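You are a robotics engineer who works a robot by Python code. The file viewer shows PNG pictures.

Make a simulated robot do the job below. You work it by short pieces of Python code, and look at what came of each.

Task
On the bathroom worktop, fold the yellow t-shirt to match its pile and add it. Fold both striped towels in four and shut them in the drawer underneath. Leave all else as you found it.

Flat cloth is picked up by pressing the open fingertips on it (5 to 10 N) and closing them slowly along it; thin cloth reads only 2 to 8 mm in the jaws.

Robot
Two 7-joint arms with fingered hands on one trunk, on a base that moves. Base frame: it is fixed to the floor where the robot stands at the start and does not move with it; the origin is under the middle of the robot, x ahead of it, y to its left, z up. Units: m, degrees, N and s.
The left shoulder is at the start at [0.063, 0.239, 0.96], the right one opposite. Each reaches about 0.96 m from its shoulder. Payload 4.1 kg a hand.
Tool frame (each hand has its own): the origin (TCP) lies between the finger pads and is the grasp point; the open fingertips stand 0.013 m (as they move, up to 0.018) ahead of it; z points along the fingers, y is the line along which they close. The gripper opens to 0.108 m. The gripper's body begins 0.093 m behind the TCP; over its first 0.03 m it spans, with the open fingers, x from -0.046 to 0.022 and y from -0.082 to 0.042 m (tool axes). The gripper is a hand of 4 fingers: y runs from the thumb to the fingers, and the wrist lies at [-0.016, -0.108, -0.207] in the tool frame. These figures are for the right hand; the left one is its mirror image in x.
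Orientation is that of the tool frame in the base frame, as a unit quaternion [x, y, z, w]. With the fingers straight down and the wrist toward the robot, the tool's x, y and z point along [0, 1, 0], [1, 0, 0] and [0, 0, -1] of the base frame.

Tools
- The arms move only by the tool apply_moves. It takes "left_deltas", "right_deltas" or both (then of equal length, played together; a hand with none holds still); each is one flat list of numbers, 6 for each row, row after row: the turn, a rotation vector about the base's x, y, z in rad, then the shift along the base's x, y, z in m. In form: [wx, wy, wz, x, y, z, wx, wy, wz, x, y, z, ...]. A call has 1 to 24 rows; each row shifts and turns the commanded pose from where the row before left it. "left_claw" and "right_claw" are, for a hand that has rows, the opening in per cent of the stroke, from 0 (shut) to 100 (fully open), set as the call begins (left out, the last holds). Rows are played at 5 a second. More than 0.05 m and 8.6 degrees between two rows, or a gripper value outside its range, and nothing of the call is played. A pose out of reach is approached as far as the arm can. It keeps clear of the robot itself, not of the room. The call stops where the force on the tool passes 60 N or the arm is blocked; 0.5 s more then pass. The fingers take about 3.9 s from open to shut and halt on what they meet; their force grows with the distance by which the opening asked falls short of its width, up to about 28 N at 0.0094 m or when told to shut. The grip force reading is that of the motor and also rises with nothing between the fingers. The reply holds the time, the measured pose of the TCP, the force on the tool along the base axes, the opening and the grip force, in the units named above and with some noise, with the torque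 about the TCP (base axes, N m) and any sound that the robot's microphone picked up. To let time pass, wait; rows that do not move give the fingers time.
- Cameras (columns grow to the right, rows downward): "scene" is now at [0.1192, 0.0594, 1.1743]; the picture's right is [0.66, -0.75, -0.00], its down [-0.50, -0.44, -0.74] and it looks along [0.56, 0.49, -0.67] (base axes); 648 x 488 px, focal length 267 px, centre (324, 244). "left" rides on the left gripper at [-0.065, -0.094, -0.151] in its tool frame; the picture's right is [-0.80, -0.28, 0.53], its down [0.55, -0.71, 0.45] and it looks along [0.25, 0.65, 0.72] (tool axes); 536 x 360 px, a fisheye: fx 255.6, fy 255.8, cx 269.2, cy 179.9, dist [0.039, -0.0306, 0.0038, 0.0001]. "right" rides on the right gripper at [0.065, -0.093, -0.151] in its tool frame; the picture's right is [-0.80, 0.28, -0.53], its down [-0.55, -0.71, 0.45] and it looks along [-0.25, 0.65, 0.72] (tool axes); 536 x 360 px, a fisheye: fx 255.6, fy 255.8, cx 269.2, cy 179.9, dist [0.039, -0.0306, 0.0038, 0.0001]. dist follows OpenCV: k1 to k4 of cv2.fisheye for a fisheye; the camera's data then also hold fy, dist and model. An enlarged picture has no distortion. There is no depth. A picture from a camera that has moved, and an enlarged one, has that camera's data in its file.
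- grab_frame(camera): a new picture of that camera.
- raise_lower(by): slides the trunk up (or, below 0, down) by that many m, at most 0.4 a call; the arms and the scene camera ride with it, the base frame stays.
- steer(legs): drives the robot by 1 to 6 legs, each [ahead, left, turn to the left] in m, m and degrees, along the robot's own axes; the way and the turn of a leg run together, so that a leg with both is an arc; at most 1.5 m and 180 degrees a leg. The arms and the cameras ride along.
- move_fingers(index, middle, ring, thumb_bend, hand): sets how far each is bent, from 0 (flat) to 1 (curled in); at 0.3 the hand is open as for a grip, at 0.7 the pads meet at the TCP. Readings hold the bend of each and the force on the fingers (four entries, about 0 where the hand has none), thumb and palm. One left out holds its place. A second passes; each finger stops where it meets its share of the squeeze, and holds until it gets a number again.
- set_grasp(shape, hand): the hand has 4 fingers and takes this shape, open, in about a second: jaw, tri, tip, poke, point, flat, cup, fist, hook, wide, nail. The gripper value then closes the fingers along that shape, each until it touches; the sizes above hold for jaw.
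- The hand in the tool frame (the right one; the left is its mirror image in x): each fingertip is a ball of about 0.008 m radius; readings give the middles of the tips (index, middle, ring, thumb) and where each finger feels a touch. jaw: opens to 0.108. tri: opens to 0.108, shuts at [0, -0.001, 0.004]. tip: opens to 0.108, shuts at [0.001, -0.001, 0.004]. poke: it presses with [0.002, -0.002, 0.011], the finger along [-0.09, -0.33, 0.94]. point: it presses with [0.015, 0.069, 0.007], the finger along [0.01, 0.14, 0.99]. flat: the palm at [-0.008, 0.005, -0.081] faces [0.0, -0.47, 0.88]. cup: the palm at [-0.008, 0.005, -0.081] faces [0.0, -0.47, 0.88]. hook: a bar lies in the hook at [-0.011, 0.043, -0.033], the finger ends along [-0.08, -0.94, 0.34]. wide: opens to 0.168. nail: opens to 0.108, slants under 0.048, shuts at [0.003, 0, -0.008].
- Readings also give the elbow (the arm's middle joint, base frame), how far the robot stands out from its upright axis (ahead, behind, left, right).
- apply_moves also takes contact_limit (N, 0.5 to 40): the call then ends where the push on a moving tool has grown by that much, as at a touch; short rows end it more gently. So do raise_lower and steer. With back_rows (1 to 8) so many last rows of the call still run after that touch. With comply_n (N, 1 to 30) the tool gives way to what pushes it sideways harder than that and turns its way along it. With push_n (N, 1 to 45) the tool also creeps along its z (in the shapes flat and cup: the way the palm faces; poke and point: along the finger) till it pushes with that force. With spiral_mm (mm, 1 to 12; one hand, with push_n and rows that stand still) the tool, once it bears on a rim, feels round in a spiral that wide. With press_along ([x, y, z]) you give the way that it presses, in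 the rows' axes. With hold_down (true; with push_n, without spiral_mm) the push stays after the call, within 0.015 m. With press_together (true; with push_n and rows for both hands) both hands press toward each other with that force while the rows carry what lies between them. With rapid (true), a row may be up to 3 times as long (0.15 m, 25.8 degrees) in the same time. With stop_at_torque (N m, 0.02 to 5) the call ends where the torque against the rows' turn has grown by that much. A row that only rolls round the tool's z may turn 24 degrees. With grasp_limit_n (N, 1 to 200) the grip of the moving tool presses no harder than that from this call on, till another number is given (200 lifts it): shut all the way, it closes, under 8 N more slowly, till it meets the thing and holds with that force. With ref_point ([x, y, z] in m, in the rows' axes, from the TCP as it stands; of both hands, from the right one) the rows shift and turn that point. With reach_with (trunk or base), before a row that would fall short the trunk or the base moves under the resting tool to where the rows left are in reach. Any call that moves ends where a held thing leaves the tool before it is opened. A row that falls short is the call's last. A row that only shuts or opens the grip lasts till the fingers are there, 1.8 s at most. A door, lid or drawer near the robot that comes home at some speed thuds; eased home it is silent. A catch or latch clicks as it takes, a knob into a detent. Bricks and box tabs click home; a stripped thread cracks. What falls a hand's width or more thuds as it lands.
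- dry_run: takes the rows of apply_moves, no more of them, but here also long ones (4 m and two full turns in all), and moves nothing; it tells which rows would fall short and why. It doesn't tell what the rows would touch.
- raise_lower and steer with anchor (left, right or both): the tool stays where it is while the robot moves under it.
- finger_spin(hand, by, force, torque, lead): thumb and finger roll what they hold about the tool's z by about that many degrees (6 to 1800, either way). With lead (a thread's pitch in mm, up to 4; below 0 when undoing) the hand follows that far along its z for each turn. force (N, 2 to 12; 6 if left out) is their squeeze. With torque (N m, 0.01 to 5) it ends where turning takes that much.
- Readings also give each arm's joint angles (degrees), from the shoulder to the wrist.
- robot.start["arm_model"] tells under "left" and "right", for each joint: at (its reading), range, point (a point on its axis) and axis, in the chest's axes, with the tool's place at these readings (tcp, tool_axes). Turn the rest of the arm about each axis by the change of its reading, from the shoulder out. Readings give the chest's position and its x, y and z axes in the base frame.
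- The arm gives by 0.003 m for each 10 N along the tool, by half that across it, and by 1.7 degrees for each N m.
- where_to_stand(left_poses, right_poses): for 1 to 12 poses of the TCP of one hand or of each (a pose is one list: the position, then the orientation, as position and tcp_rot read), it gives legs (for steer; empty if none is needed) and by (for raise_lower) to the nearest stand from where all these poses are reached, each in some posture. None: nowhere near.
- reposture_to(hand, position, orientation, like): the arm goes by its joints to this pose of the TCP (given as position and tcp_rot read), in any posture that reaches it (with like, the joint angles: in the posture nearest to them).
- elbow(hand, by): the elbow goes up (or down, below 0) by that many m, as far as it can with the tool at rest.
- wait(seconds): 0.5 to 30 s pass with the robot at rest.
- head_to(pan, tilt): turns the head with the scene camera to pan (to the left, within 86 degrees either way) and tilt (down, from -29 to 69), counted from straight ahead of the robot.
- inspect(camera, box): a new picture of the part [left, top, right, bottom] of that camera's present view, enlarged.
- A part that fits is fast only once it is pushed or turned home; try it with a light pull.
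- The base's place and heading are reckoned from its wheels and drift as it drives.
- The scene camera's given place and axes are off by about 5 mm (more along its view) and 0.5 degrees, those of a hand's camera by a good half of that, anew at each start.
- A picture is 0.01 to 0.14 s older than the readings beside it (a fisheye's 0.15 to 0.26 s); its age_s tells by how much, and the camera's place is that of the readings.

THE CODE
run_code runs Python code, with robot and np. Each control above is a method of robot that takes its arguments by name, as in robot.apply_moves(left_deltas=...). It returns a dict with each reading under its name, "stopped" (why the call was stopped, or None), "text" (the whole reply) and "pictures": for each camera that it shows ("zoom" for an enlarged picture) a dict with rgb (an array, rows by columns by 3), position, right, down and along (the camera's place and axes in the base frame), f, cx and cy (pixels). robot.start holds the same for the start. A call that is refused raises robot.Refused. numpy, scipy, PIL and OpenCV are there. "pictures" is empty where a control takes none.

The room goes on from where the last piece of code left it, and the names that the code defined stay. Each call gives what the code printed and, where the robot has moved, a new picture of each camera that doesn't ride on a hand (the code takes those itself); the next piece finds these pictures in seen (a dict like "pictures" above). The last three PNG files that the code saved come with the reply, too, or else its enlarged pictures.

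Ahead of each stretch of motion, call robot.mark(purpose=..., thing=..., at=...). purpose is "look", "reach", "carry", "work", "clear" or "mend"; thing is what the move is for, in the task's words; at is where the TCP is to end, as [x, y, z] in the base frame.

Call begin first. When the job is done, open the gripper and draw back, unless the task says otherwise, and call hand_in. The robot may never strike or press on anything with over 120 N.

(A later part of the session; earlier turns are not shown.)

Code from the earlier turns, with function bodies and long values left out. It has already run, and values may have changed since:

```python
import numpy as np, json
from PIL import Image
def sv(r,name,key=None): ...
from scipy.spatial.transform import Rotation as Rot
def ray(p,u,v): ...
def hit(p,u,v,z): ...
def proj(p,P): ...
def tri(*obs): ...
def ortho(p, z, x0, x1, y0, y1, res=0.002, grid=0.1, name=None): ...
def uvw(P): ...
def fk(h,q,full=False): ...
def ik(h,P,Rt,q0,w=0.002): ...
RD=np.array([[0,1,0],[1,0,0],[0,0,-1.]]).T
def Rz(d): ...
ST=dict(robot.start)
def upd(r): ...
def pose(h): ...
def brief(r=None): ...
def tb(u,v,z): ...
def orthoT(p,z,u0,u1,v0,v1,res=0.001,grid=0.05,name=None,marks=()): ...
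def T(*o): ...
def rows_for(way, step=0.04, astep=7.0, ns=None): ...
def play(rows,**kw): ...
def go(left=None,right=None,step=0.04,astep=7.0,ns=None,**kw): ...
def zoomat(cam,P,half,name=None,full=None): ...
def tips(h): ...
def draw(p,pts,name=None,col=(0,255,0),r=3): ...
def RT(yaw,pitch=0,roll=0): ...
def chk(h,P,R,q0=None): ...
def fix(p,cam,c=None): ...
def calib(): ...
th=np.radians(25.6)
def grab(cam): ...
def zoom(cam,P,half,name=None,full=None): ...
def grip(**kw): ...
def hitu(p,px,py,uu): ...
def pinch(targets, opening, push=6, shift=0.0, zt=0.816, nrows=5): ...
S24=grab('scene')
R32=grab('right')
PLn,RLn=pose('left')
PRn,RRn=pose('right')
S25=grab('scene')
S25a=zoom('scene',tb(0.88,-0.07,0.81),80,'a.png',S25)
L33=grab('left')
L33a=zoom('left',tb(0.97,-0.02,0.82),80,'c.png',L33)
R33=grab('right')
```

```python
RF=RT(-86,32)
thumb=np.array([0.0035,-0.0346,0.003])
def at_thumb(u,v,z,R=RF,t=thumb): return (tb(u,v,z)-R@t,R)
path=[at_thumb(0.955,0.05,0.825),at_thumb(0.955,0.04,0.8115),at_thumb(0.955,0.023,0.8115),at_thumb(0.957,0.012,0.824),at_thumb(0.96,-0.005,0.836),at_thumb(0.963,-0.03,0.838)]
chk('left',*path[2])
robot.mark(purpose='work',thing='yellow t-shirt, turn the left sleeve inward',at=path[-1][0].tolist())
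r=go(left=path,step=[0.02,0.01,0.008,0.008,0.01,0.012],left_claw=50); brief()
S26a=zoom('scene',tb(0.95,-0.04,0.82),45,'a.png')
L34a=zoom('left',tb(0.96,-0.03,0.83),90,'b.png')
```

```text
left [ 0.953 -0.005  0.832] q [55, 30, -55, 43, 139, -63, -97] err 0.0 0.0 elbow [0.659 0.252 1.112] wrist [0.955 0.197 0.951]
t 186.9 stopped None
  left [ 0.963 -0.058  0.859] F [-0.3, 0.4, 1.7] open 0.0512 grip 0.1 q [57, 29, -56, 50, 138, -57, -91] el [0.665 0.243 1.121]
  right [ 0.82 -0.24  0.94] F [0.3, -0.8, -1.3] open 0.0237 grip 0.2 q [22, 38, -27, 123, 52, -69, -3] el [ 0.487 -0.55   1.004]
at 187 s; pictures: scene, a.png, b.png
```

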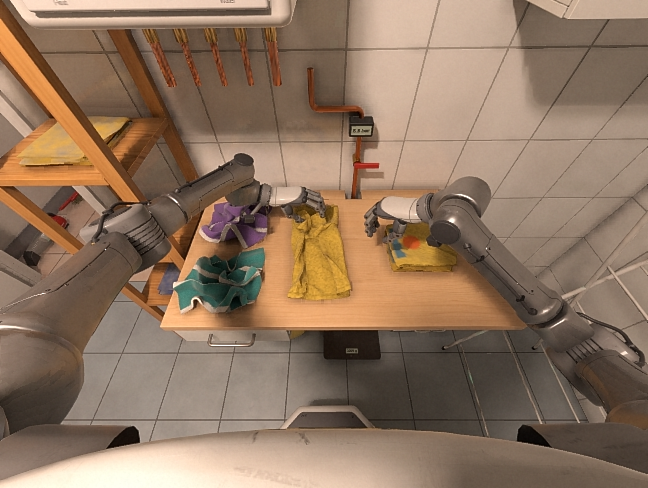

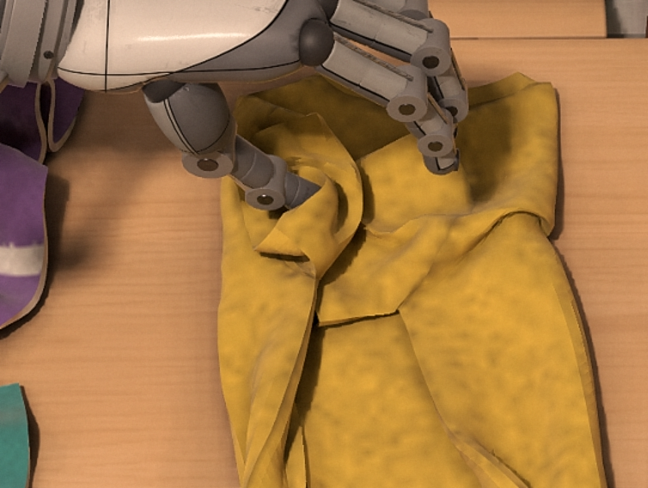

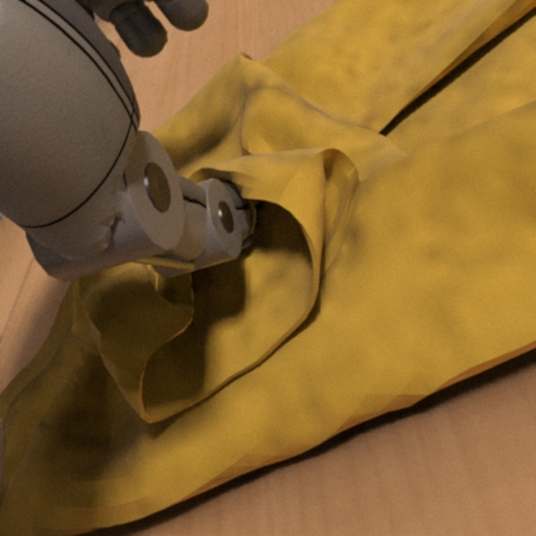

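```python
path=[at_thumb(0.962,-0.06,0.836),at_thumb(0.958,-0.088,0.83)]
r=go(left=path,step=0.01); brief()
S27a=zoom('scene',tb(0.95,-0.05,0.82),45,'a.png')
L35a=zoom('left',tb(0.96,-0.06,0.83),100,'b.png')
```

```text
t 189.0 stopped None
  left [ 0.956 -0.116  0.85 ] F [-0.5, 0.3, 0.9] open 0.0515 grip 0.0 q [58, 25, -59, 51, 137, -51, -89] el [0.67  0.216 1.114]
  right [ 0.82 -0.24  0.94] F [0.1, 0.0, -1.4] open 0.0237 grip 0.0 q [22, 38, -27, 123, 52, -69, -3] el [ 0.487 -0.55   1.004]
at 189 s; pictures: scene, a.png, b.png
```

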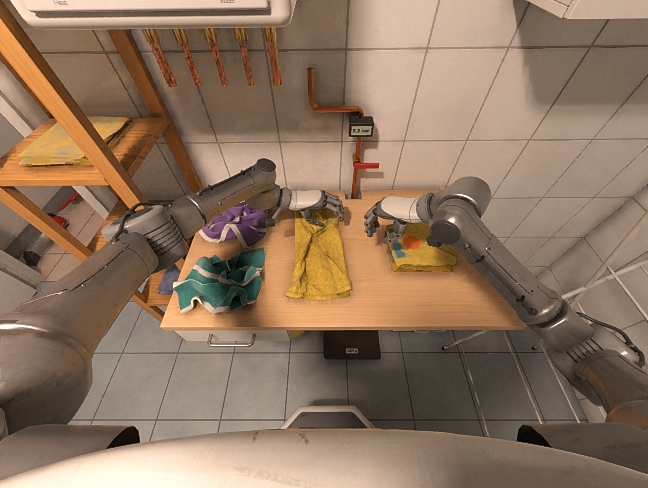

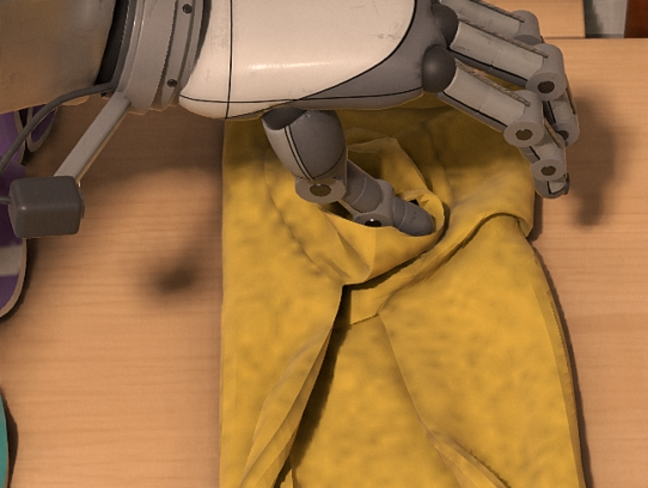

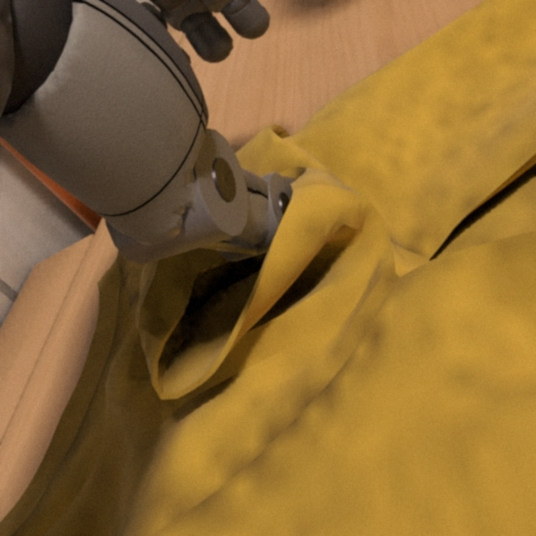

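```python
robot.mark(purpose='clear',thing='yellow t-shirt, left sleeve',at=tb(0.95,0.06,0.92).tolist())
r=go(left=[at_thumb(0.958,-0.084,0.85),at_thumb(0.958,-0.07,0.875),(tb(0.95,0.06,0.92),RT(-60,10))],step=[0.012,0.02,0.04]); brief()
S28=grab('scene'); S28a=zoom('scene',tb(0.88,-0.07,0.81),80,'a.png',S28)
orthoT(S28a,0.808,0.66,1.12,-0.25,0.15,res=0.0007,grid=0.05,name='b.png');
R36=grab('right'); R36a=zoom('right',tb(0.97,-0.07,0.82),60,'c.png',R36)
```

```text
t 191.9 stopped None
  left [0.95  0.06  0.921] F [0.1, 0.1, 1.2] open 0.0515 grip 0.1 q [85, 54, -108, 92, 131, -11, -40] el [0.665 0.338 1.324]
  right [ 0.82  -0.239  0.94 ] F [-0.5, -0.9, -1.2] open 0.0237 grip 0.0 q [22, 38, -27, 123, 52, -69, -4] el [ 0.486 -0.55   1.005]
at 192 s; pictures: scene, a.png, b.png, c.png
```

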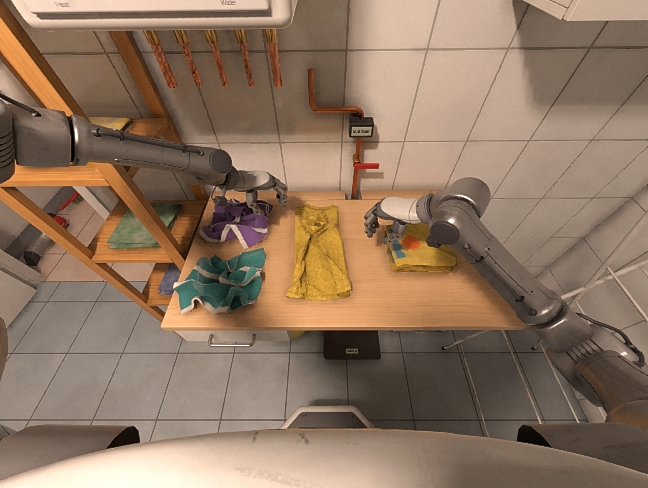

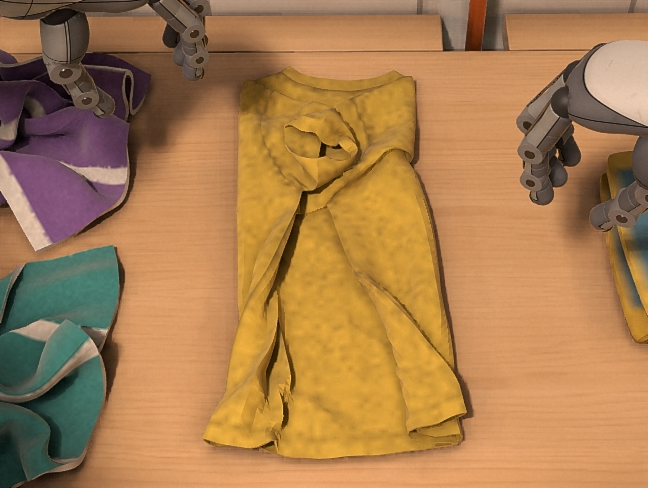

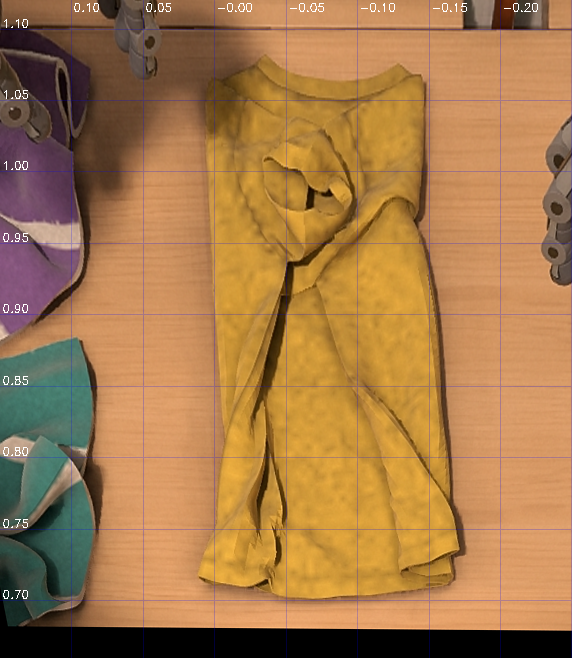

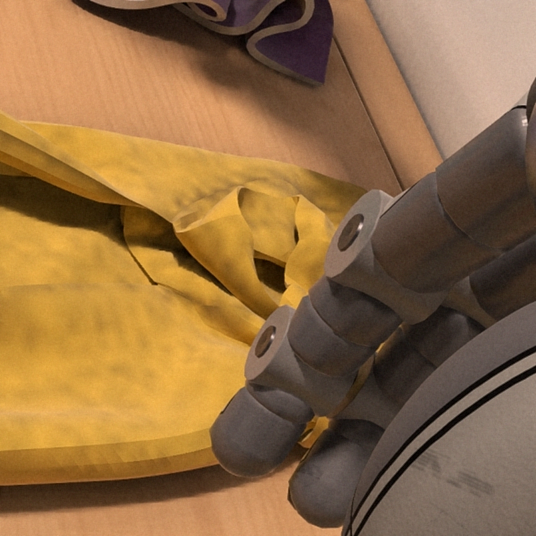

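```python
R36b=zoom('right',tb(0.74,-0.08,0.81),70,'a.png',R36)
S28b=zoom('scene',tb(0.75,-0.07,0.81),42,'b.png')
print('lip',T((S28a,286,126),(R36a,240,188)))
```

```text
lip (array([ 0.965, -0.038,  0.839]), [0.0108, 0.0108])
at 192 s; pictures: a.png, b.png
```

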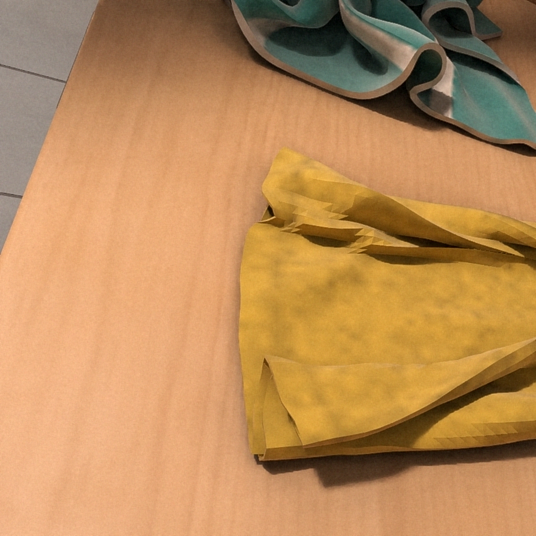

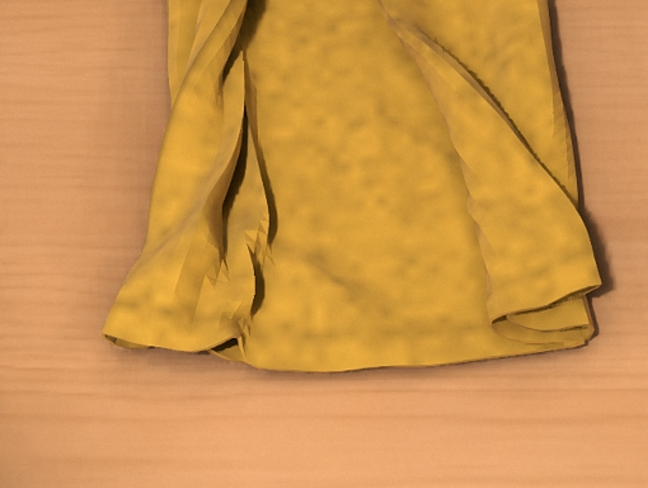

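```python
print('A',T((S28b,104,335),(R36b,284,148)),'B',T((S28b,599,286),(R36b,304,446)),'Bfold',T((S28b,492,321),(R36b,264,359)),'right fold',T((S28b,590,342),(R36b,259,459)))
print('A seam',[uvw(hit(S28b,*p,0.815)) for p in [(143,255),(160,160),(175,105)]])
print('left fold at hem',T((S28b,210,351),(R36b,268,214)),T((S28b,245,365),(R36b,247,232)))
```

```text
A (array([0.715, 0.011, 0.81 ]), [0.0003, 0.0003]) B (array([ 0.728, -0.169,  0.82 ]), [0.0002, 0.0002]) Bfold (array([ 0.714, -0.13 ,  0.821]), [0.0002, 0.0002]) right fold (array([ 0.715, -0.166,  0.802]), [0.0008, 0.0008])
A seam [array([ 0.745, -0.002,  0.815]), array([ 0.786, -0.006,  0.815]), array([ 0.811, -0.01 ,  0.815])]
left fold at hem (array([ 0.713, -0.028,  0.8  ]), [0.0009, 0.0009]) (array([ 0.706, -0.041,  0.799]), [0.0019, 0.0019])
at 192 s; pictures: none, as the robot has not moved
```

```python
RF2=RT(-88,26)
Lp=[(tb(0.80,0.04,0.90),RT(-80,20)),at_thumb(0.731,0.035,0.835,RF2),at_thumb(0.731,0.028,0.8115,RF2),at_thumb(0.731,0.001,0.8115,RF2),at_thumb(0.731,-0.012,0.824,RF2),at_thumb(0.731,-0.035,0.835,RF2),at_thumb(0.731,-0.07,0.83,RF2),at_thumb(0.731,-0.075,0.86,RF2)]
RS=RT(78,-3)
Rp=[(tb(0.92,-0.13,0.92),RT(70,3)),(tb(0.968,-0.02,0.875),RS),(tb(0.968,-0.008,0.84),RS),(tb(0.968,-0.03,0.835),RS),(tb(0.968,-0.05,0.834),RS),(tb(0.968,-0.075,0.833),RS),(tb(0.968,-0.105,0.833),RS),(tb(0.965,-0.115,0.865),RS)]
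robot.mark(purpose='work',thing='yellow t-shirt, smooth sleeve and hem corner inward',at=Lp[-2][0].tolist())
r=go(left=Lp,right=Rp,step=[0.045,0.04,0.015,0.009,0.009,0.01,0.012,0.02],left_claw=50,right_claw=8); brief()
r=go(left=(tb(0.86,0.10,0.93),RT(-50,10)),right=(tb(0.93,-0.22,0.92),RT(45,3)),step=0.045); brief()
S29=grab('scene'); S29a=zoom('scene',tb(0.88,-0.07,0.81),80,'a.png',S29)
orthoT(S29a,0.808,0.66,1.12,-0.25,0.15,res=0.0007,grid=0.05,name='b.png');
L37=grab('left'); R37=grab('right'); Image.fromarray(np.vstack([L37['rgb'],R37['rgb']])).save('c.png')
```

```text
t 199.2 stopped None
  left [ 0.729 -0.105  0.878] F [-0.6, -1.5, 0.0] open 0.0515 grip 0.0 q [69, 50, -98, 116, 130, -2, -64] el [0.655 0.344 1.227]
  right [ 0.965 -0.116  0.865] F [0.7, 0.3, -0.6] open 0.0101 grip 0.0 q [53, 18, -42, 68, 67, -69, -37] el [ 0.655 -0.384  1.08 ]
t 201.0 stopped None
  left [0.86 0.1  0.93] F [-1.5, 0.6, 1.7] open 0.0515 grip 0.0 q [100, 58, -130, 112, 153, 12, -50] el [0.644 0.345 1.405]
  right [ 0.93 -0.22  0.92] F [-0.3, -0.2, -0.2] open 0.0101 grip 0.1 q [36, 30, -33, 101, 45, -70, 3] el [ 0.573 -0.489  1.026]
at 201 s; pictures: scene, a.png, b.png, c.png
```

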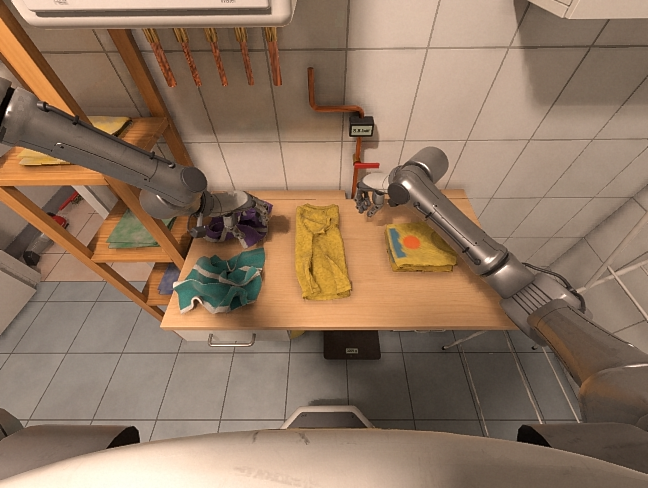

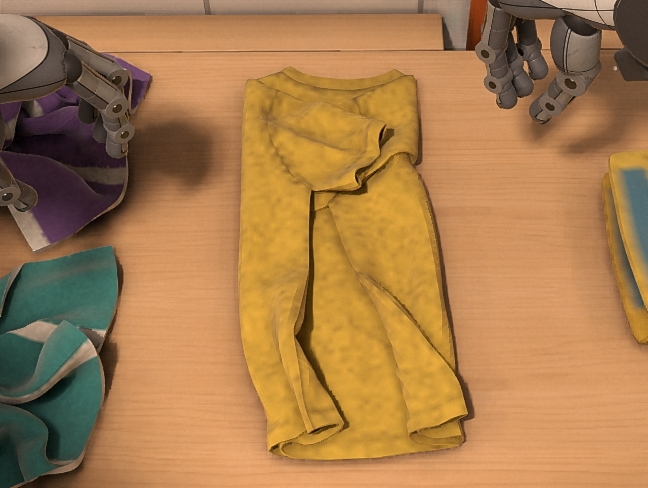

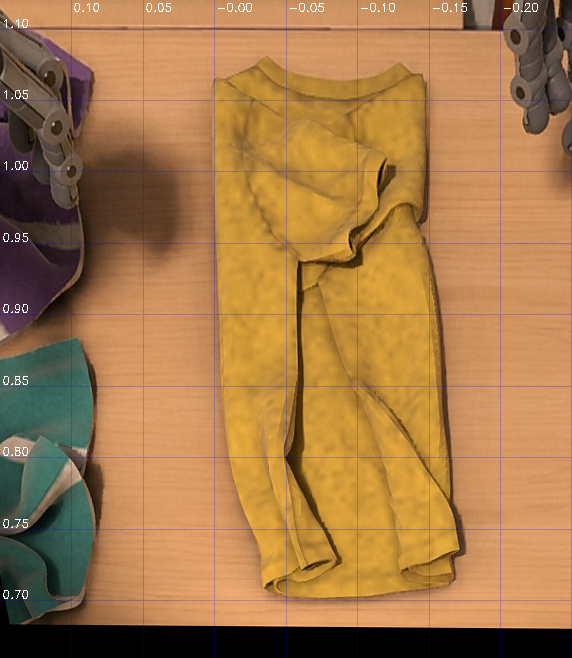

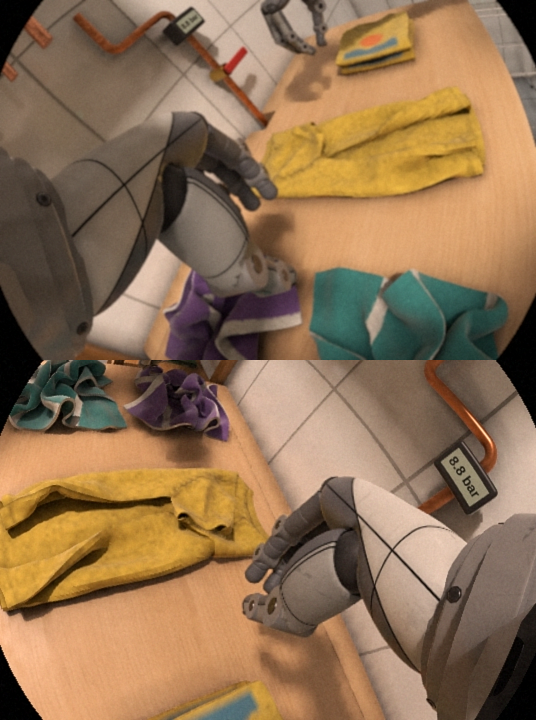

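```python
def RP(yaw,p): return Rz(np.degrees(th))@Rot.from_euler('y',-p,degrees=True).as_matrix()@Rz(yaw)@RD
GL=tb(1.043,-0.022,0.818);GR=tb(1.043,-0.124,0.818)
robot.mark(purpose='reach',thing='yellow t-shirt, shoulders',at=GL.tolist())
r=upd(robot.elbow(hand='left',by=-0.30)); brief()
ql=chk('left',GL,RT(-28,4));qr=chk('right',GR,RT(28,4))
chk('left',tb(0.742,-0.043,0.835),RP(-28,35),ql);chk('right',tb(0.742,-0.145,0.835),RP(28,35),qr)
def dry(way):
    rows=rows_for(way,step=0.5,astep=60)
    print(robot.dry_run(**{h+'_deltas':rows[h].ravel().tolist() for h in rows})['text'])
dry({'left':[(GL,RT(-28,4)),(tb(0.9,-0.03,0.89),RP(-28,20)),(tb(0.742,-0.043,0.835),RP(-28,35)),(tb(0.645,-0.043,0.83),RP(-28,15))],'right':[(GR,RT(28,4)),(tb(0.9,-0.132,0.89),RP(28,20)),(tb(0.742,-0.145,0.835),RP(28,35)),(tb(0.645,-0.145,0.83),RP(28,15))]})
for v in(-0.095,-0.3):
    for p in (30,50):
        print(v,p); chk('right',tb(0.625,v,0.805),RT(5,p),[0,40,0,110,30,-30,0]); dry({'right':[(tb(0.7,-0.3,0.9),RT(20,10)),(tb(0.625,v,0.805),RT(5,p))]})
```

```text
t 201.8 stopped None
  left [0.859 0.1   0.93 ] F [-0.5, 0.0, 1.5] open 0.0515 grip 0.1 q [98, 60, -127, 111, 163, 9, -61] el [0.64  0.353 1.399]
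  right [ 0.93 -0.22  0.92] F [-0.6, 0.2, -0.3] open 0.0101 grip 0.1 q [36, 30, -33, 101, 45, -70, 3] el [ 0.573 -0.489  1.027]
left [ 1.043 -0.022  0.818] q [92, 12, -146, 58, 163, 5, -11] err 0.0 0.1 elbow [0.724 0.084 1.274] wrist [0.943 0.05  1.017]
right [ 1.043 -0.124  0.818] q [48, 9, -40, 56, 28, -48, 14] err 0.0 0.0 elbow [ 0.633 -0.335  1.041] wrist [ 0.943 -0.196  1.017]
left [ 0.742 -0.043  0.835] q [73, 29, -119, 124, 163, 95, -72] err 0.0 0.0 elbow [0.702 0.217 1.188] wrist [0.551 0.022 0.954]
right [ 0.742 -0.145  0.835] q [-15, 3, -38, 113, -32, -33, 11] err 0.0 0.0 elbow [ 0.247 -0.34   0.902] wrist [ 0.551 -0.21   0.954]
left hand would fall short: row 2, 3, 4 (row 2: joint 3, 5 at its end (1 is at the shoulder); short by 0.142 m and 15.0 degrees; another posture of the arm reaches the last pose; with reach_with the robot looks for a place from which the rows are in reach)
left fingertips at the last pose, as now bent (base frame): [[0.635, 0.231, 0.832], [0.636, 0.248, 0.835], [0.635, 0.266, 0.841], [0.567, 0.245, 0.819]]
right fingertips at the last pose, as now bent (base frame): [[0.646, 0.163, 0.827], [0.661, 0.152, 0.83], [0.674, 0.142, 0.836], [0.638, 0.138, 0.824]]
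-0.095 30
right [ 0.625 -0.095  0.805] q [-27, 3, -50, 107, -74, -40, 67] err 0.0 0.0 elbow [ 0.164 -0.327  0.927] wrist [ 0.43  -0.128  0.93 ]
every row is in reach
right fingertips at the last pose, as now bent (base frame): [[0.611, 0.199, 0.807], [0.621, 0.182, 0.807], [0.629, 0.167, 0.811], [0.597, 0.18, 0.795]]
-0.095 50
right [ 0.625 -0.095  0.805] q [-47, -17, -38, 108, 10, 15, -42] err 0.0 0.0 elbow [ 0.098 -0.181  1.003] wrist [ 0.399 -0.131  0.855]
every row is in reach
right fingertips at the last pose, as now bent (base frame): [[0.61, 0.198, 0.811], [0.62, 0.181, 0.811], [0.626, 0.166, 0.815], [0.6, 0.181, 0.793]]
-0.3 30
right [ 0.625 -0.3    0.805] q [-41, -4, -19, 128, -2, -24, -9] err 0.0 0.0 elbow [ 0.098 -0.282  0.967] wrist [ 0.43  -0.333  0.93 ]
every row is in reach
right fingertips at the last pose, as now bent (base frame): [[0.7, 0.014, 0.807], [0.71, -0.003, 0.807], [0.717, -0.018, 0.811], [0.686, -0.005, 0.795]]
-0.3 50
right [ 0.625 -0.3    0.805] q [-42, 3, -21, 119, 16, 9, -23] err 0.0 0.0 elbow [ 0.081 -0.327  0.974] wrist [ 0.399 -0.336  0.855]
every row is in reach
right fingertips at the last pose, as now bent (base frame): [[0.699, 0.013, 0.811], [0.708, -0.003, 0.811], [0.715, -0.019, 0.815], [0.689, -0.003, 0.793]]
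at 202 s; pictures: scene
```

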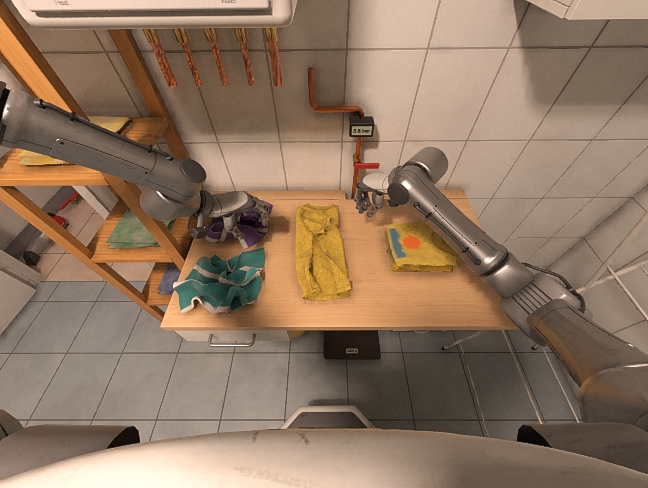

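```python
def sim_repost(h,q1):
    C=np.array(ST['chest axes']).T; c=np.array(ST['chest position']); q0=np.array(ST[h+'_joint angles'])
    for s in np.linspace(0,1,7):
        P,R,pts,_=fk(h,q0+(q1-q0)*s,True); print('  ',uvw(C@P+c),'elbow',uvw(C@pts[3]+c),'wrist',uvw(C@pts[5]+c))
Pq=tb(0.93,0.03,0.93)
q1=chk('left',Pq,RT(-30,4),[40,30,-35,95,35,-65,15]); sim_repost('left',q1)
```

```text
left [0.93 0.03 0.93] q [34, 31, -35, 104, 33, -71, 21] err 0.0 0.0 elbow [0.568 0.294 1.023] wrist [0.832 0.105 1.129]
   [0.856 0.099 0.932] elbow [0.643 0.351 1.399] wrist [0.777 0.218 1.117]
   [ 0.818 -0.01   0.92 ] elbow [0.664 0.339 1.34 ] wrist [0.802 0.146 1.094]
   [ 0.789 -0.08   0.918] elbow [0.673 0.329 1.275] wrist [0.816 0.08  1.087]
   [ 0.792 -0.117  0.922] elbow [0.667 0.319 1.208] wrist [0.825 0.035 1.097]
   [ 0.83 -0.12  0.93] elbow [0.647 0.311 1.141] wrist [0.833 0.023 1.116]
   [ 0.887 -0.076  0.937] elbow [0.614 0.303 1.079] wrist [0.838 0.048 1.13 ]
   [0.93 0.03 0.93] elbow [0.568 0.294 1.023] wrist [0.832 0.105 1.129]
at 202 s; pictures: none, as the robot has not moved
```

```python
def repost(h,P,R,q):
    return upd(robot.reposture_to(hand=h,position=[float(x) for x in P],orientation=Rot.from_matrix(R).as_quat().tolist(),like=[float(x) for x in q]))
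r=repost('left',Pq,RT(-30,4),q1); brief()
up=np.array([0,0,1.])
r=go(left=[(tb(1.02,-0.012,0.88),RT(-28,4)),(GL+up*0.03,RT(-28,4))],right=[(tb(1.02,-0.14,0.88),RT(30,4)),(GR+up*0.03,RT(28,4))],step=[0.04,0.025],left_claw=36,right_claw=36); brief()
L38=grab('left'); L38a=zoom('left',GL,65,None,L38); tp=tips('left'); tp[:,2]=0.807; draw(L38a,tp,'a.png',r=8); print([uvw(t) for t in tp])
R38=grab('right'); R38a=zoom('right',GR,65,None,R38); tp=tips('right'); tp[:,2]=0.807; draw(R38a,tp,'b.png',r=8); print([uvw(t) for t in tp])
```

```text
t 204.8 stopped None
  left [0.93  0.031 0.929] F [1.5, -0.7, 1.2] open 0.0515 grip 0.1 q [34, 31, -35, 105, 33, -72, 21] el [0.564 0.294 1.021]
  right [ 0.93 -0.22  0.92] F [1.0, 0.2, -0.1] open 0.0101 grip 0.1 q [36, 30, -33, 101, 45, -70, 3] el [ 0.573 -0.489  1.027]
t 206.9 stopped None
  left [ 1.043 -0.023  0.848] F [-0.3, 0.8, 0.3] open 0.0382 grip 0.1 q [46, 18, -40, 67, 33, -53, 14] el [0.628 0.193 1.044]
  right [ 1.044 -0.124  0.847] F [-1.4, -2.1, 0.3] open 0.039 grip 0.1 q [48, 10, -38, 62, 27, -54, 15] el [ 0.632 -0.343  1.043]
[array([ 1.063, -0.043,  0.807]), array([ 1.071, -0.027,  0.807]), array([ 1.079, -0.012,  0.807]), array([ 1.02 , -0.008,  0.807])]
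[array([ 1.064, -0.103,  0.807]), array([ 1.073, -0.12 ,  0.807]), array([ 1.082, -0.134,  0.807]), array([ 1.021, -0.139,  0.807])]
at 207 s; pictures: scene, a.png, b.png
```

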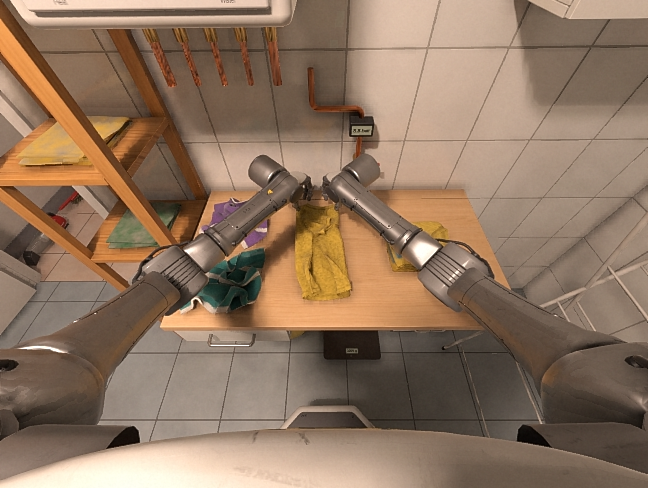

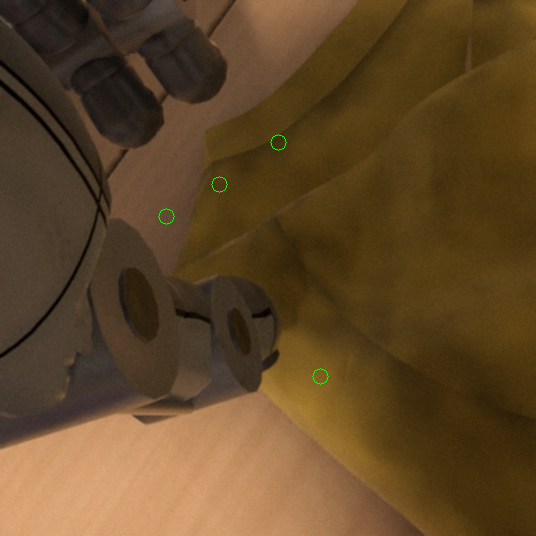

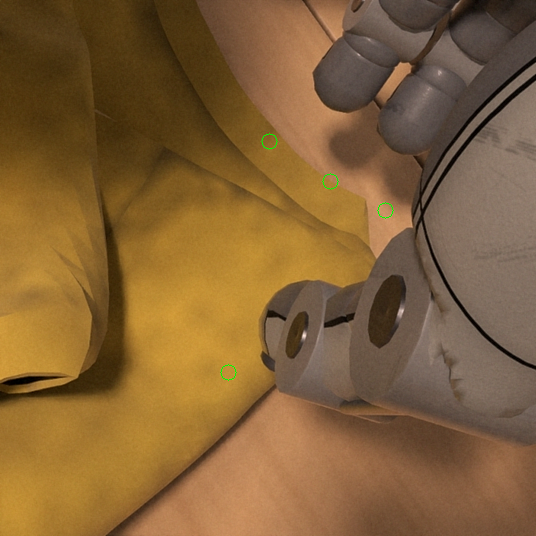

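```python
GL=tb(1.043,-0.024,0.818);GR=tb(1.042,-0.123,0.818)
r=pinch({'left':(GL,RT(-28,0)),'right':(GR,RT(28,0))},36,shift=-0.012,push=8,zt=0.819)
robot.mark(purpose='work',thing='yellow t-shirt, fold the collar down to the hem',at=tb(0.742,-0.04,0.835).tolist())
r=go(left=(tb(1.015,-0.018,0.85),RP(-28,5)),right=(tb(1.014,-0.129,0.85),RP(28,5)),step=0.012); brief()
L39a=zoom('left',pose('left')[0],80,'a.png');R39a=zoom('right',pose('right')[0],80,'b.png')
S30a=zoom('scene',tb(0.92,-0.07,0.81),70,'c.png')
```

```text
t 211.2 stopped None
  left [ 1.033 -0.019  0.816] F [0.8, -0.8, 8.6] open 0.0 grip 27.9 q [46, 16, -41, 62, 34, -53, 12] el [0.628 0.181 1.043]
  right [ 1.032 -0.127  0.816] F [-0.9, 0.8, 9.8] open 0.0 grip 25.0 q [48, 9, -38, 57, 28, -53, 13] el [ 0.631 -0.333  1.042]
left [[-0.0094, 0.0028, 0.0046], [0.0085, 0.0041, 0.0058], [0.027, 0.0006, 0.0011], [0.0, -0.0137, 0.0037]]
right [[0.0093, 0.0025, 0.0042], [-0.0094, 0.0032, 0.0047], [-0.0274, 0.0014, -0.0001], [0.0, -0.0147, 0.0036]]
t 212.9 stopped None
  left [ 1.015 -0.017  0.845] F [1.2, -1.4, 0.4] open 0.0 grip 27.4 q [41, 19, -40, 76, 26, -56, 18] el [0.605 0.209 1.022]
  right [ 1.012 -0.13   0.844] F [0.6, 1.9, -2.5] open 0.0 grip 27.5 q [43, 13, -40, 72, 22, -57, 19] el [ 0.609 -0.367  1.02 ]
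at 214 s; pictures: scene, a.png, b.png, c.png
```

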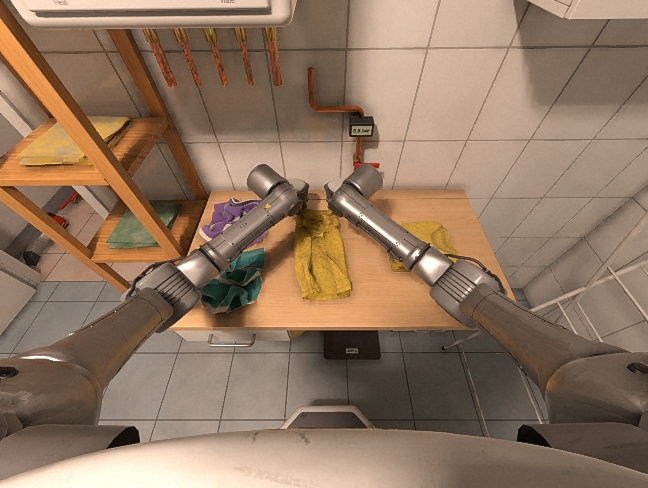

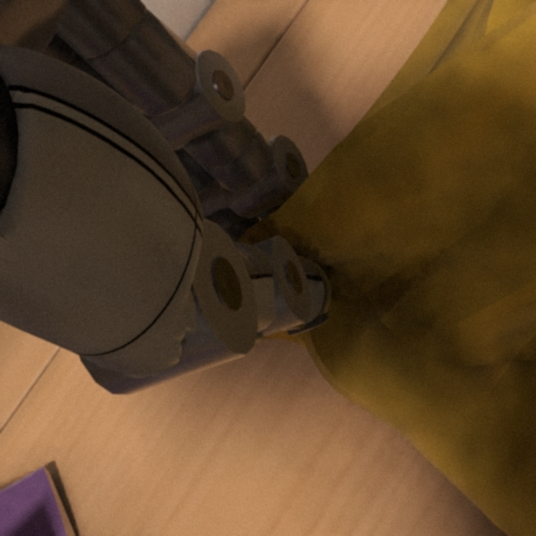

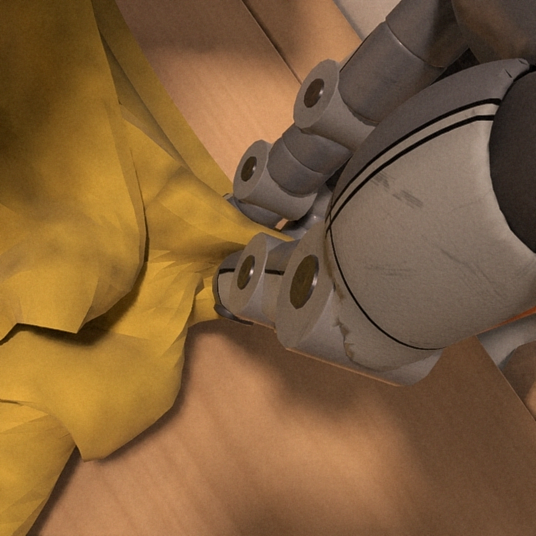

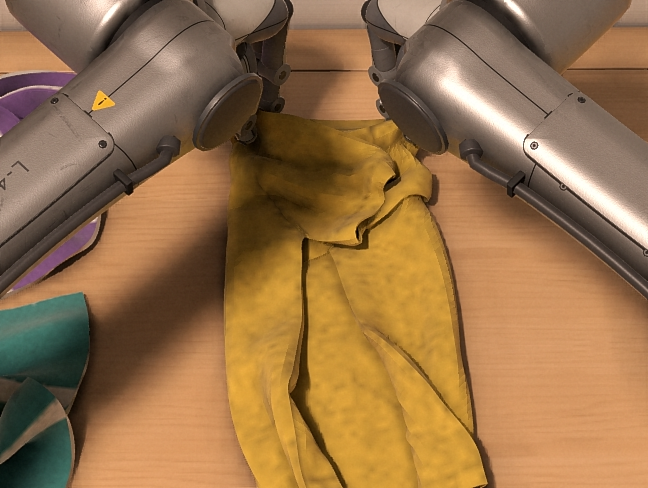

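```python
arc=[(0.975,0.885,10,0.003),(0.905,0.90,17,0.008),(0.83,0.89,24,0.014),(0.775,0.868,30,0.019)]
r=go(left=[(tb(u,-0.017-d,z),RP(-30,p)) for u,z,p,d in arc],right=[(tb(u,-0.130-d,z),RP(30,p)) for u,z,p,d in arc],step=0.02); brief()
S31=grab('scene'); S31a=zoom('scene',tb(0.8,-0.09,0.83),70,'a.png')
L40=grab('left'); R40=grab('right'); Image.fromarray(np.vstack([L40['rgb'],R40['rgb']])).save('b.png')
```

```text
t 218.1 stopped None
  left [ 0.775 -0.037  0.869] F [0.3, -0.6, 1.1] open 0.0 grip 28.1 q [3, 21, -48, 119, -24, -52, 28] el [0.363 0.256 0.916]
  right [ 0.775 -0.149  0.869] F [0.3, -0.3, 0.7] open 0.0 grip 28.3 q [4, 19, -49, 117, -25, -53, 29] el [ 0.367 -0.443  0.913]
at 218 s; pictures: scene, a.png, b.png
```

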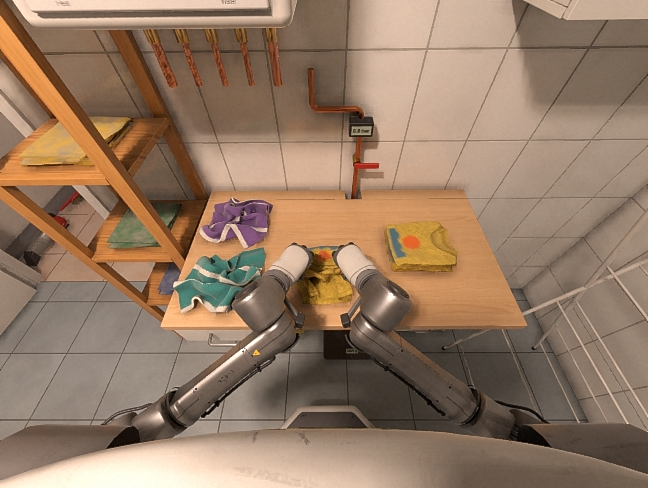

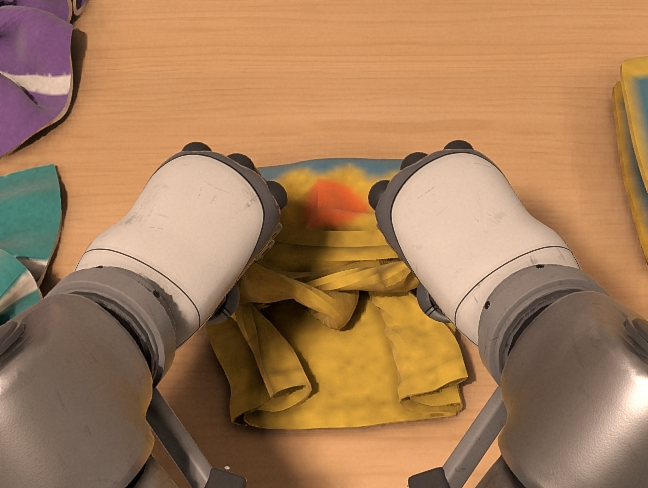

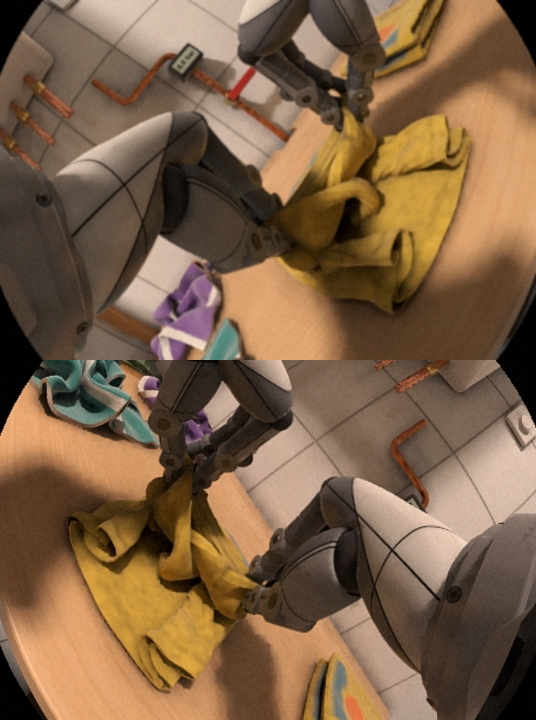

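```python
print(uvw(hit(S31a,330,429,0.803)),uvw(hit(S31a,232,420,0.803)),uvw(hit(S31a,463,412,0.803)),uvw(hit(S31a,330,158,0.82)))
arc=[(0.75,0.85,34,0.021),(0.738,0.836,38,0.022)]
r=go(left=[(tb(u,-0.016-d,z),RP(-30,p)) for u,z,p,d in arc],right=[(tb(u,-0.131-d,z),RP(30,p)) for u,z,p,d in arc],step=0.012); brief()
S32=grab('scene'); S32a=zoom('scene',tb(0.8,-0.09,0.83),70,'a.png')
L41=grab('left'); R41=grab('right'); Image.fromarray(np.vstack([L41['rgb'],R41['rgb']])).save('b.png')
print(uvw(hit(S32a,330,160,0.82)))
```

```text
[ 0.69  -0.092  0.803] [ 0.696 -0.034  0.803] [ 0.7   -0.171  0.803] [ 0.878 -0.093  0.82 ]
t 219.7 stopped None
  left [ 0.738 -0.038  0.836] F [-0.9, -0.7, 2.5] open 0.0 grip 27.9 q [-9, 17, -45, 112, -44, -34, 34] el [0.278 0.231 0.909]
  right [ 0.739 -0.153  0.836] F [0.1, 1.6, -0.7] open 0.0 grip 27.7 q [-8, 16, -46, 111, -46, -34, 36] el [ 0.282 -0.426  0.907]
[ 0.876 -0.093  0.82 ]
at 220 s; pictures: scene, a.png, b.png
```

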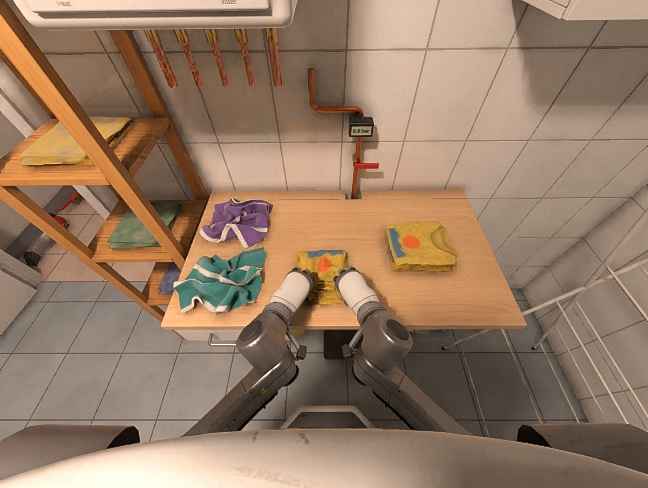

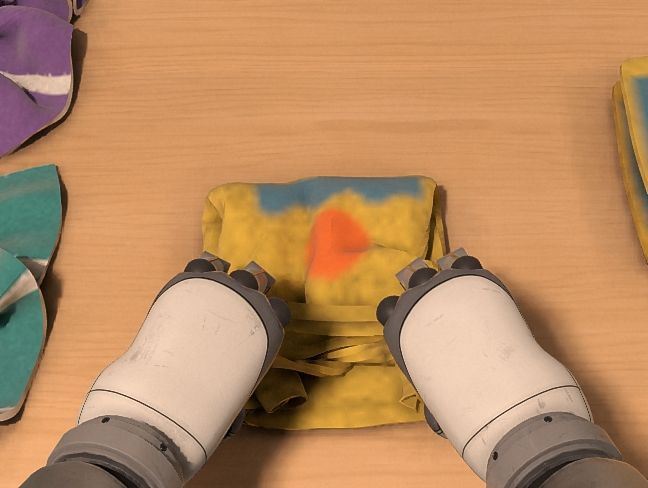

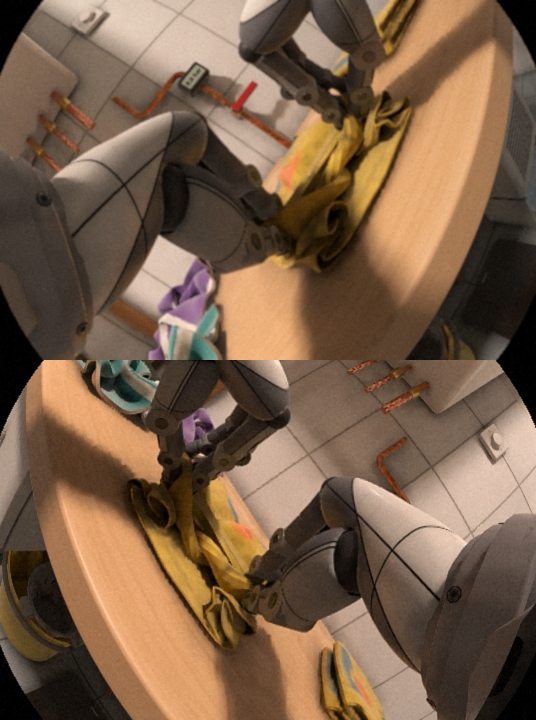

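```python
robot.mark(purpose='clear',thing='yellow t-shirt',at=tb(0.74,0.06,0.93).tolist())
PLn,RLn=pose('left');PRn,RRn=pose('right')
r=go(left=(PLn+up*0.004,None),right=(PRn+up*0.004,None),ns=[5],left_claw=22,right_claw=22)
r=go(left=[(tb(0.715,-0.033,0.868),RP(-30,34)),(tb(0.76,0.06,0.93),RT(-45,12))],right=[(tb(0.715,-0.158,0.868),RP(30,34)),(tb(0.76,-0.25,0.93),RT(45,12))],step=[0.015,0.04]); brief()
S33=grab('scene'); S33a=zoom('scene',tb(0.78,-0.09,0.82),54,'a.png')
orthoT(S33a,0.822,0.62,0.92,-0.25,0.05,res=0.0005,grid=0.05,name='b.png');
L42=grab('left'); R42=grab('right'); L42a=zoom('left',tb(0.76,-0.09,0.82),100,None,L42);R42a=zoom('right',tb(0.76,-0.09,0.82),100,None,R42); Image.fromarray(np.hstack([L42a['rgb'],R42a['rgb']])).save('c.png')
```

```text
t 224.5 stopped None
  left [0.76  0.06  0.931] F [0.8, 0.0, -0.5] open 0.0239 grip 0.1 q [18, 55, -43, 134, 33, -52, 25] el [0.443 0.434 1.065]
  right [ 0.76  -0.25   0.931] F [-0.6, -0.4, -1.3] open 0.0231 grip 0.0 q [18, 53, -42, 134, 33, -54, 24] el [ 0.445 -0.624  1.052]
at 225 s; pictures: scene, a.png, b.png, c.png
```

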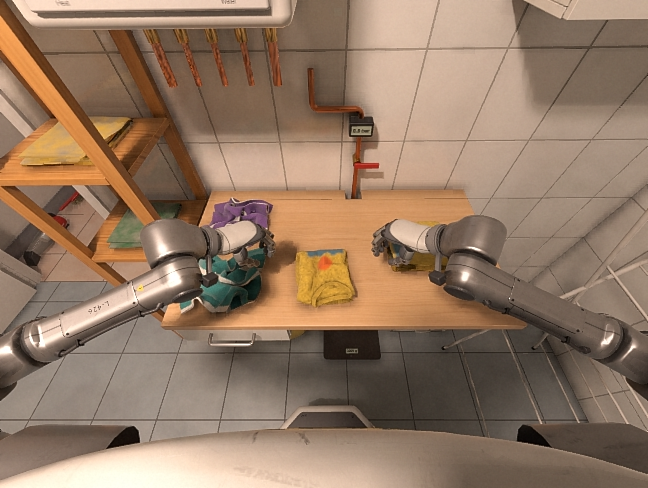

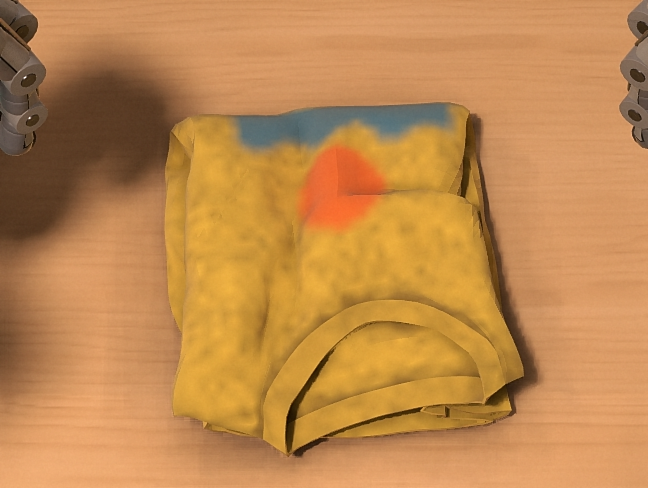

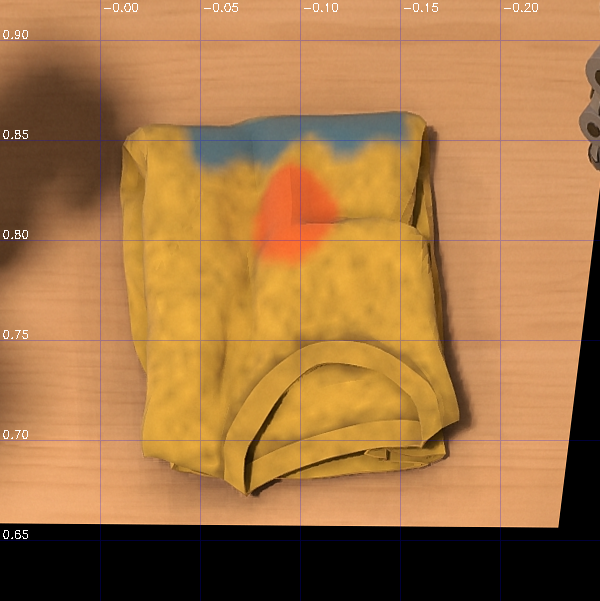

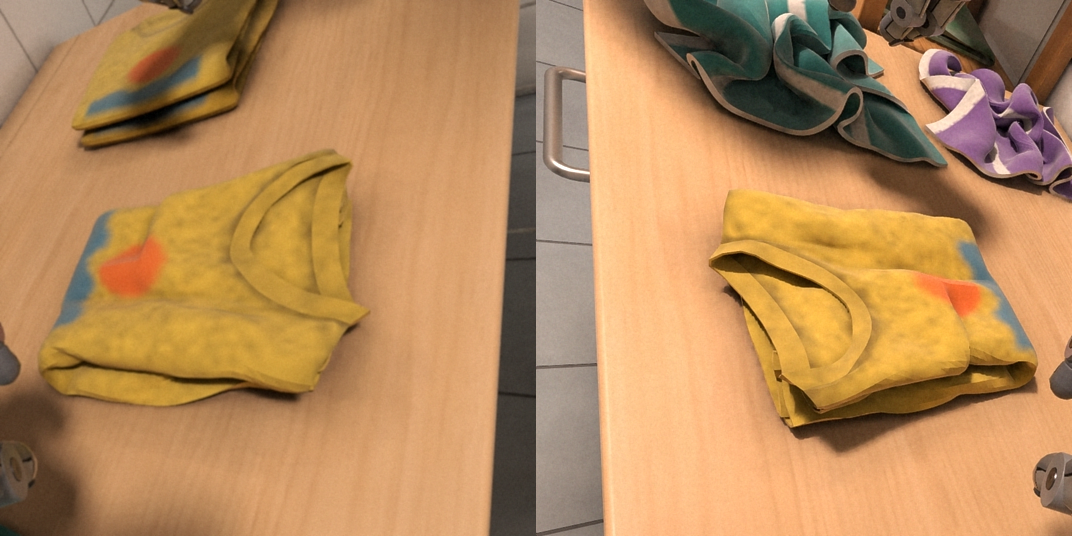

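```python
print('neckL',T((S33a,288,456),(L42a,368,312),(R42a,174,262)),'sun',T((S33a,340,190),(R42a,418,300)),'hem R',T((S33a,511,412),(R42a,256,427)))
print('edge',[uvw(hit(R42a,*p,0.801)) for p in [(50,50),(60,300),(68,520)]])
GP=tb(0.752,-0.095,0.838); RPs=RT(88,1)
robot.mark(purpose='work',thing='folded t-shirt, slide it to the edge',at=tb(0.66,-0.19,0.83).tolist())
r=go(right=[(GP+up*0.035+tb(0,-0.02,0),RT(80,3)),(GP,RPs)],step=[0.04,0.015],right_claw=78); brief()
r=grip(right=78,n=6,push_n=5); brief()
d=tb(-0.092,-0.095,0)/12
r=upd(robot.apply_moves(right_deltas=list(np.tile(np.r_[0,0,0,d],4)),push_n=5)); brief()
S34a=zoom('scene',tb(0.75,-0.12,0.82),60,'a.png'); L43=grab('left'); L43a=zoom('left',tb(0.74,-0.12,0.82),90,'b.png',L43)
```

```text
neckL (array([ 0.675, -0.073,  0.818]), [0.0008, 0.0004, 0.0004]) sun (array([ 0.813, -0.097,  0.82 ]), [0.001, 0.001]) hem R (array([ 0.698, -0.174,  0.809]), [0.0, 0.0])
edge [array([0.633, 0.122, 0.801]), array([ 0.632, -0.087,  0.801]), array([ 0.631, -0.198,  0.801])]
t 226.9 stopped None
  left [0.761 0.061 0.93 ] F [0.2, -0.4, -0.3] open 0.0239 grip 0.0 q [17, 55, -43, 134, 33, -52, 25] el [0.443 0.434 1.064]
  right [ 0.752 -0.094  0.837] F [0.3, 0.2, 1.1] open 0.0816 grip 0.2 q [44, 36, -66, 111, 62, -54, -13] el [ 0.599 -0.508  1.066]
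t 228.4 stopped None
  left [0.761 0.061 0.93 ] F [0.3, -0.4, -0.4] open 0.0239 grip 0.1 q [18, 55, -43, 134, 33, -52, 25] el [0.443 0.434 1.064]
  right [ 0.752 -0.094  0.832] F [-1.0, 0.1, 0.5] open 0.0819 grip 0.1 q [43, 36, -67, 111, 62, -54, -14] el [ 0.598 -0.507  1.064]
t 229.9 stopped None
  left [0.761 0.061 0.93 ] F [0.2, -0.4, -0.4] open 0.0239 grip 0.1 q [18, 55, -43, 134, 33, -52, 25] el [0.443 0.434 1.064]
  right [ 0.721 -0.126  0.827] F [-0.6, 1.2, 0.7] open 0.0868 grip 2.8 q [39, 41, -67, 117, 59, -53, -13] el [ 0.57  -0.541  1.062]
at 231 s; pictures: scene, a.png, b.png
```

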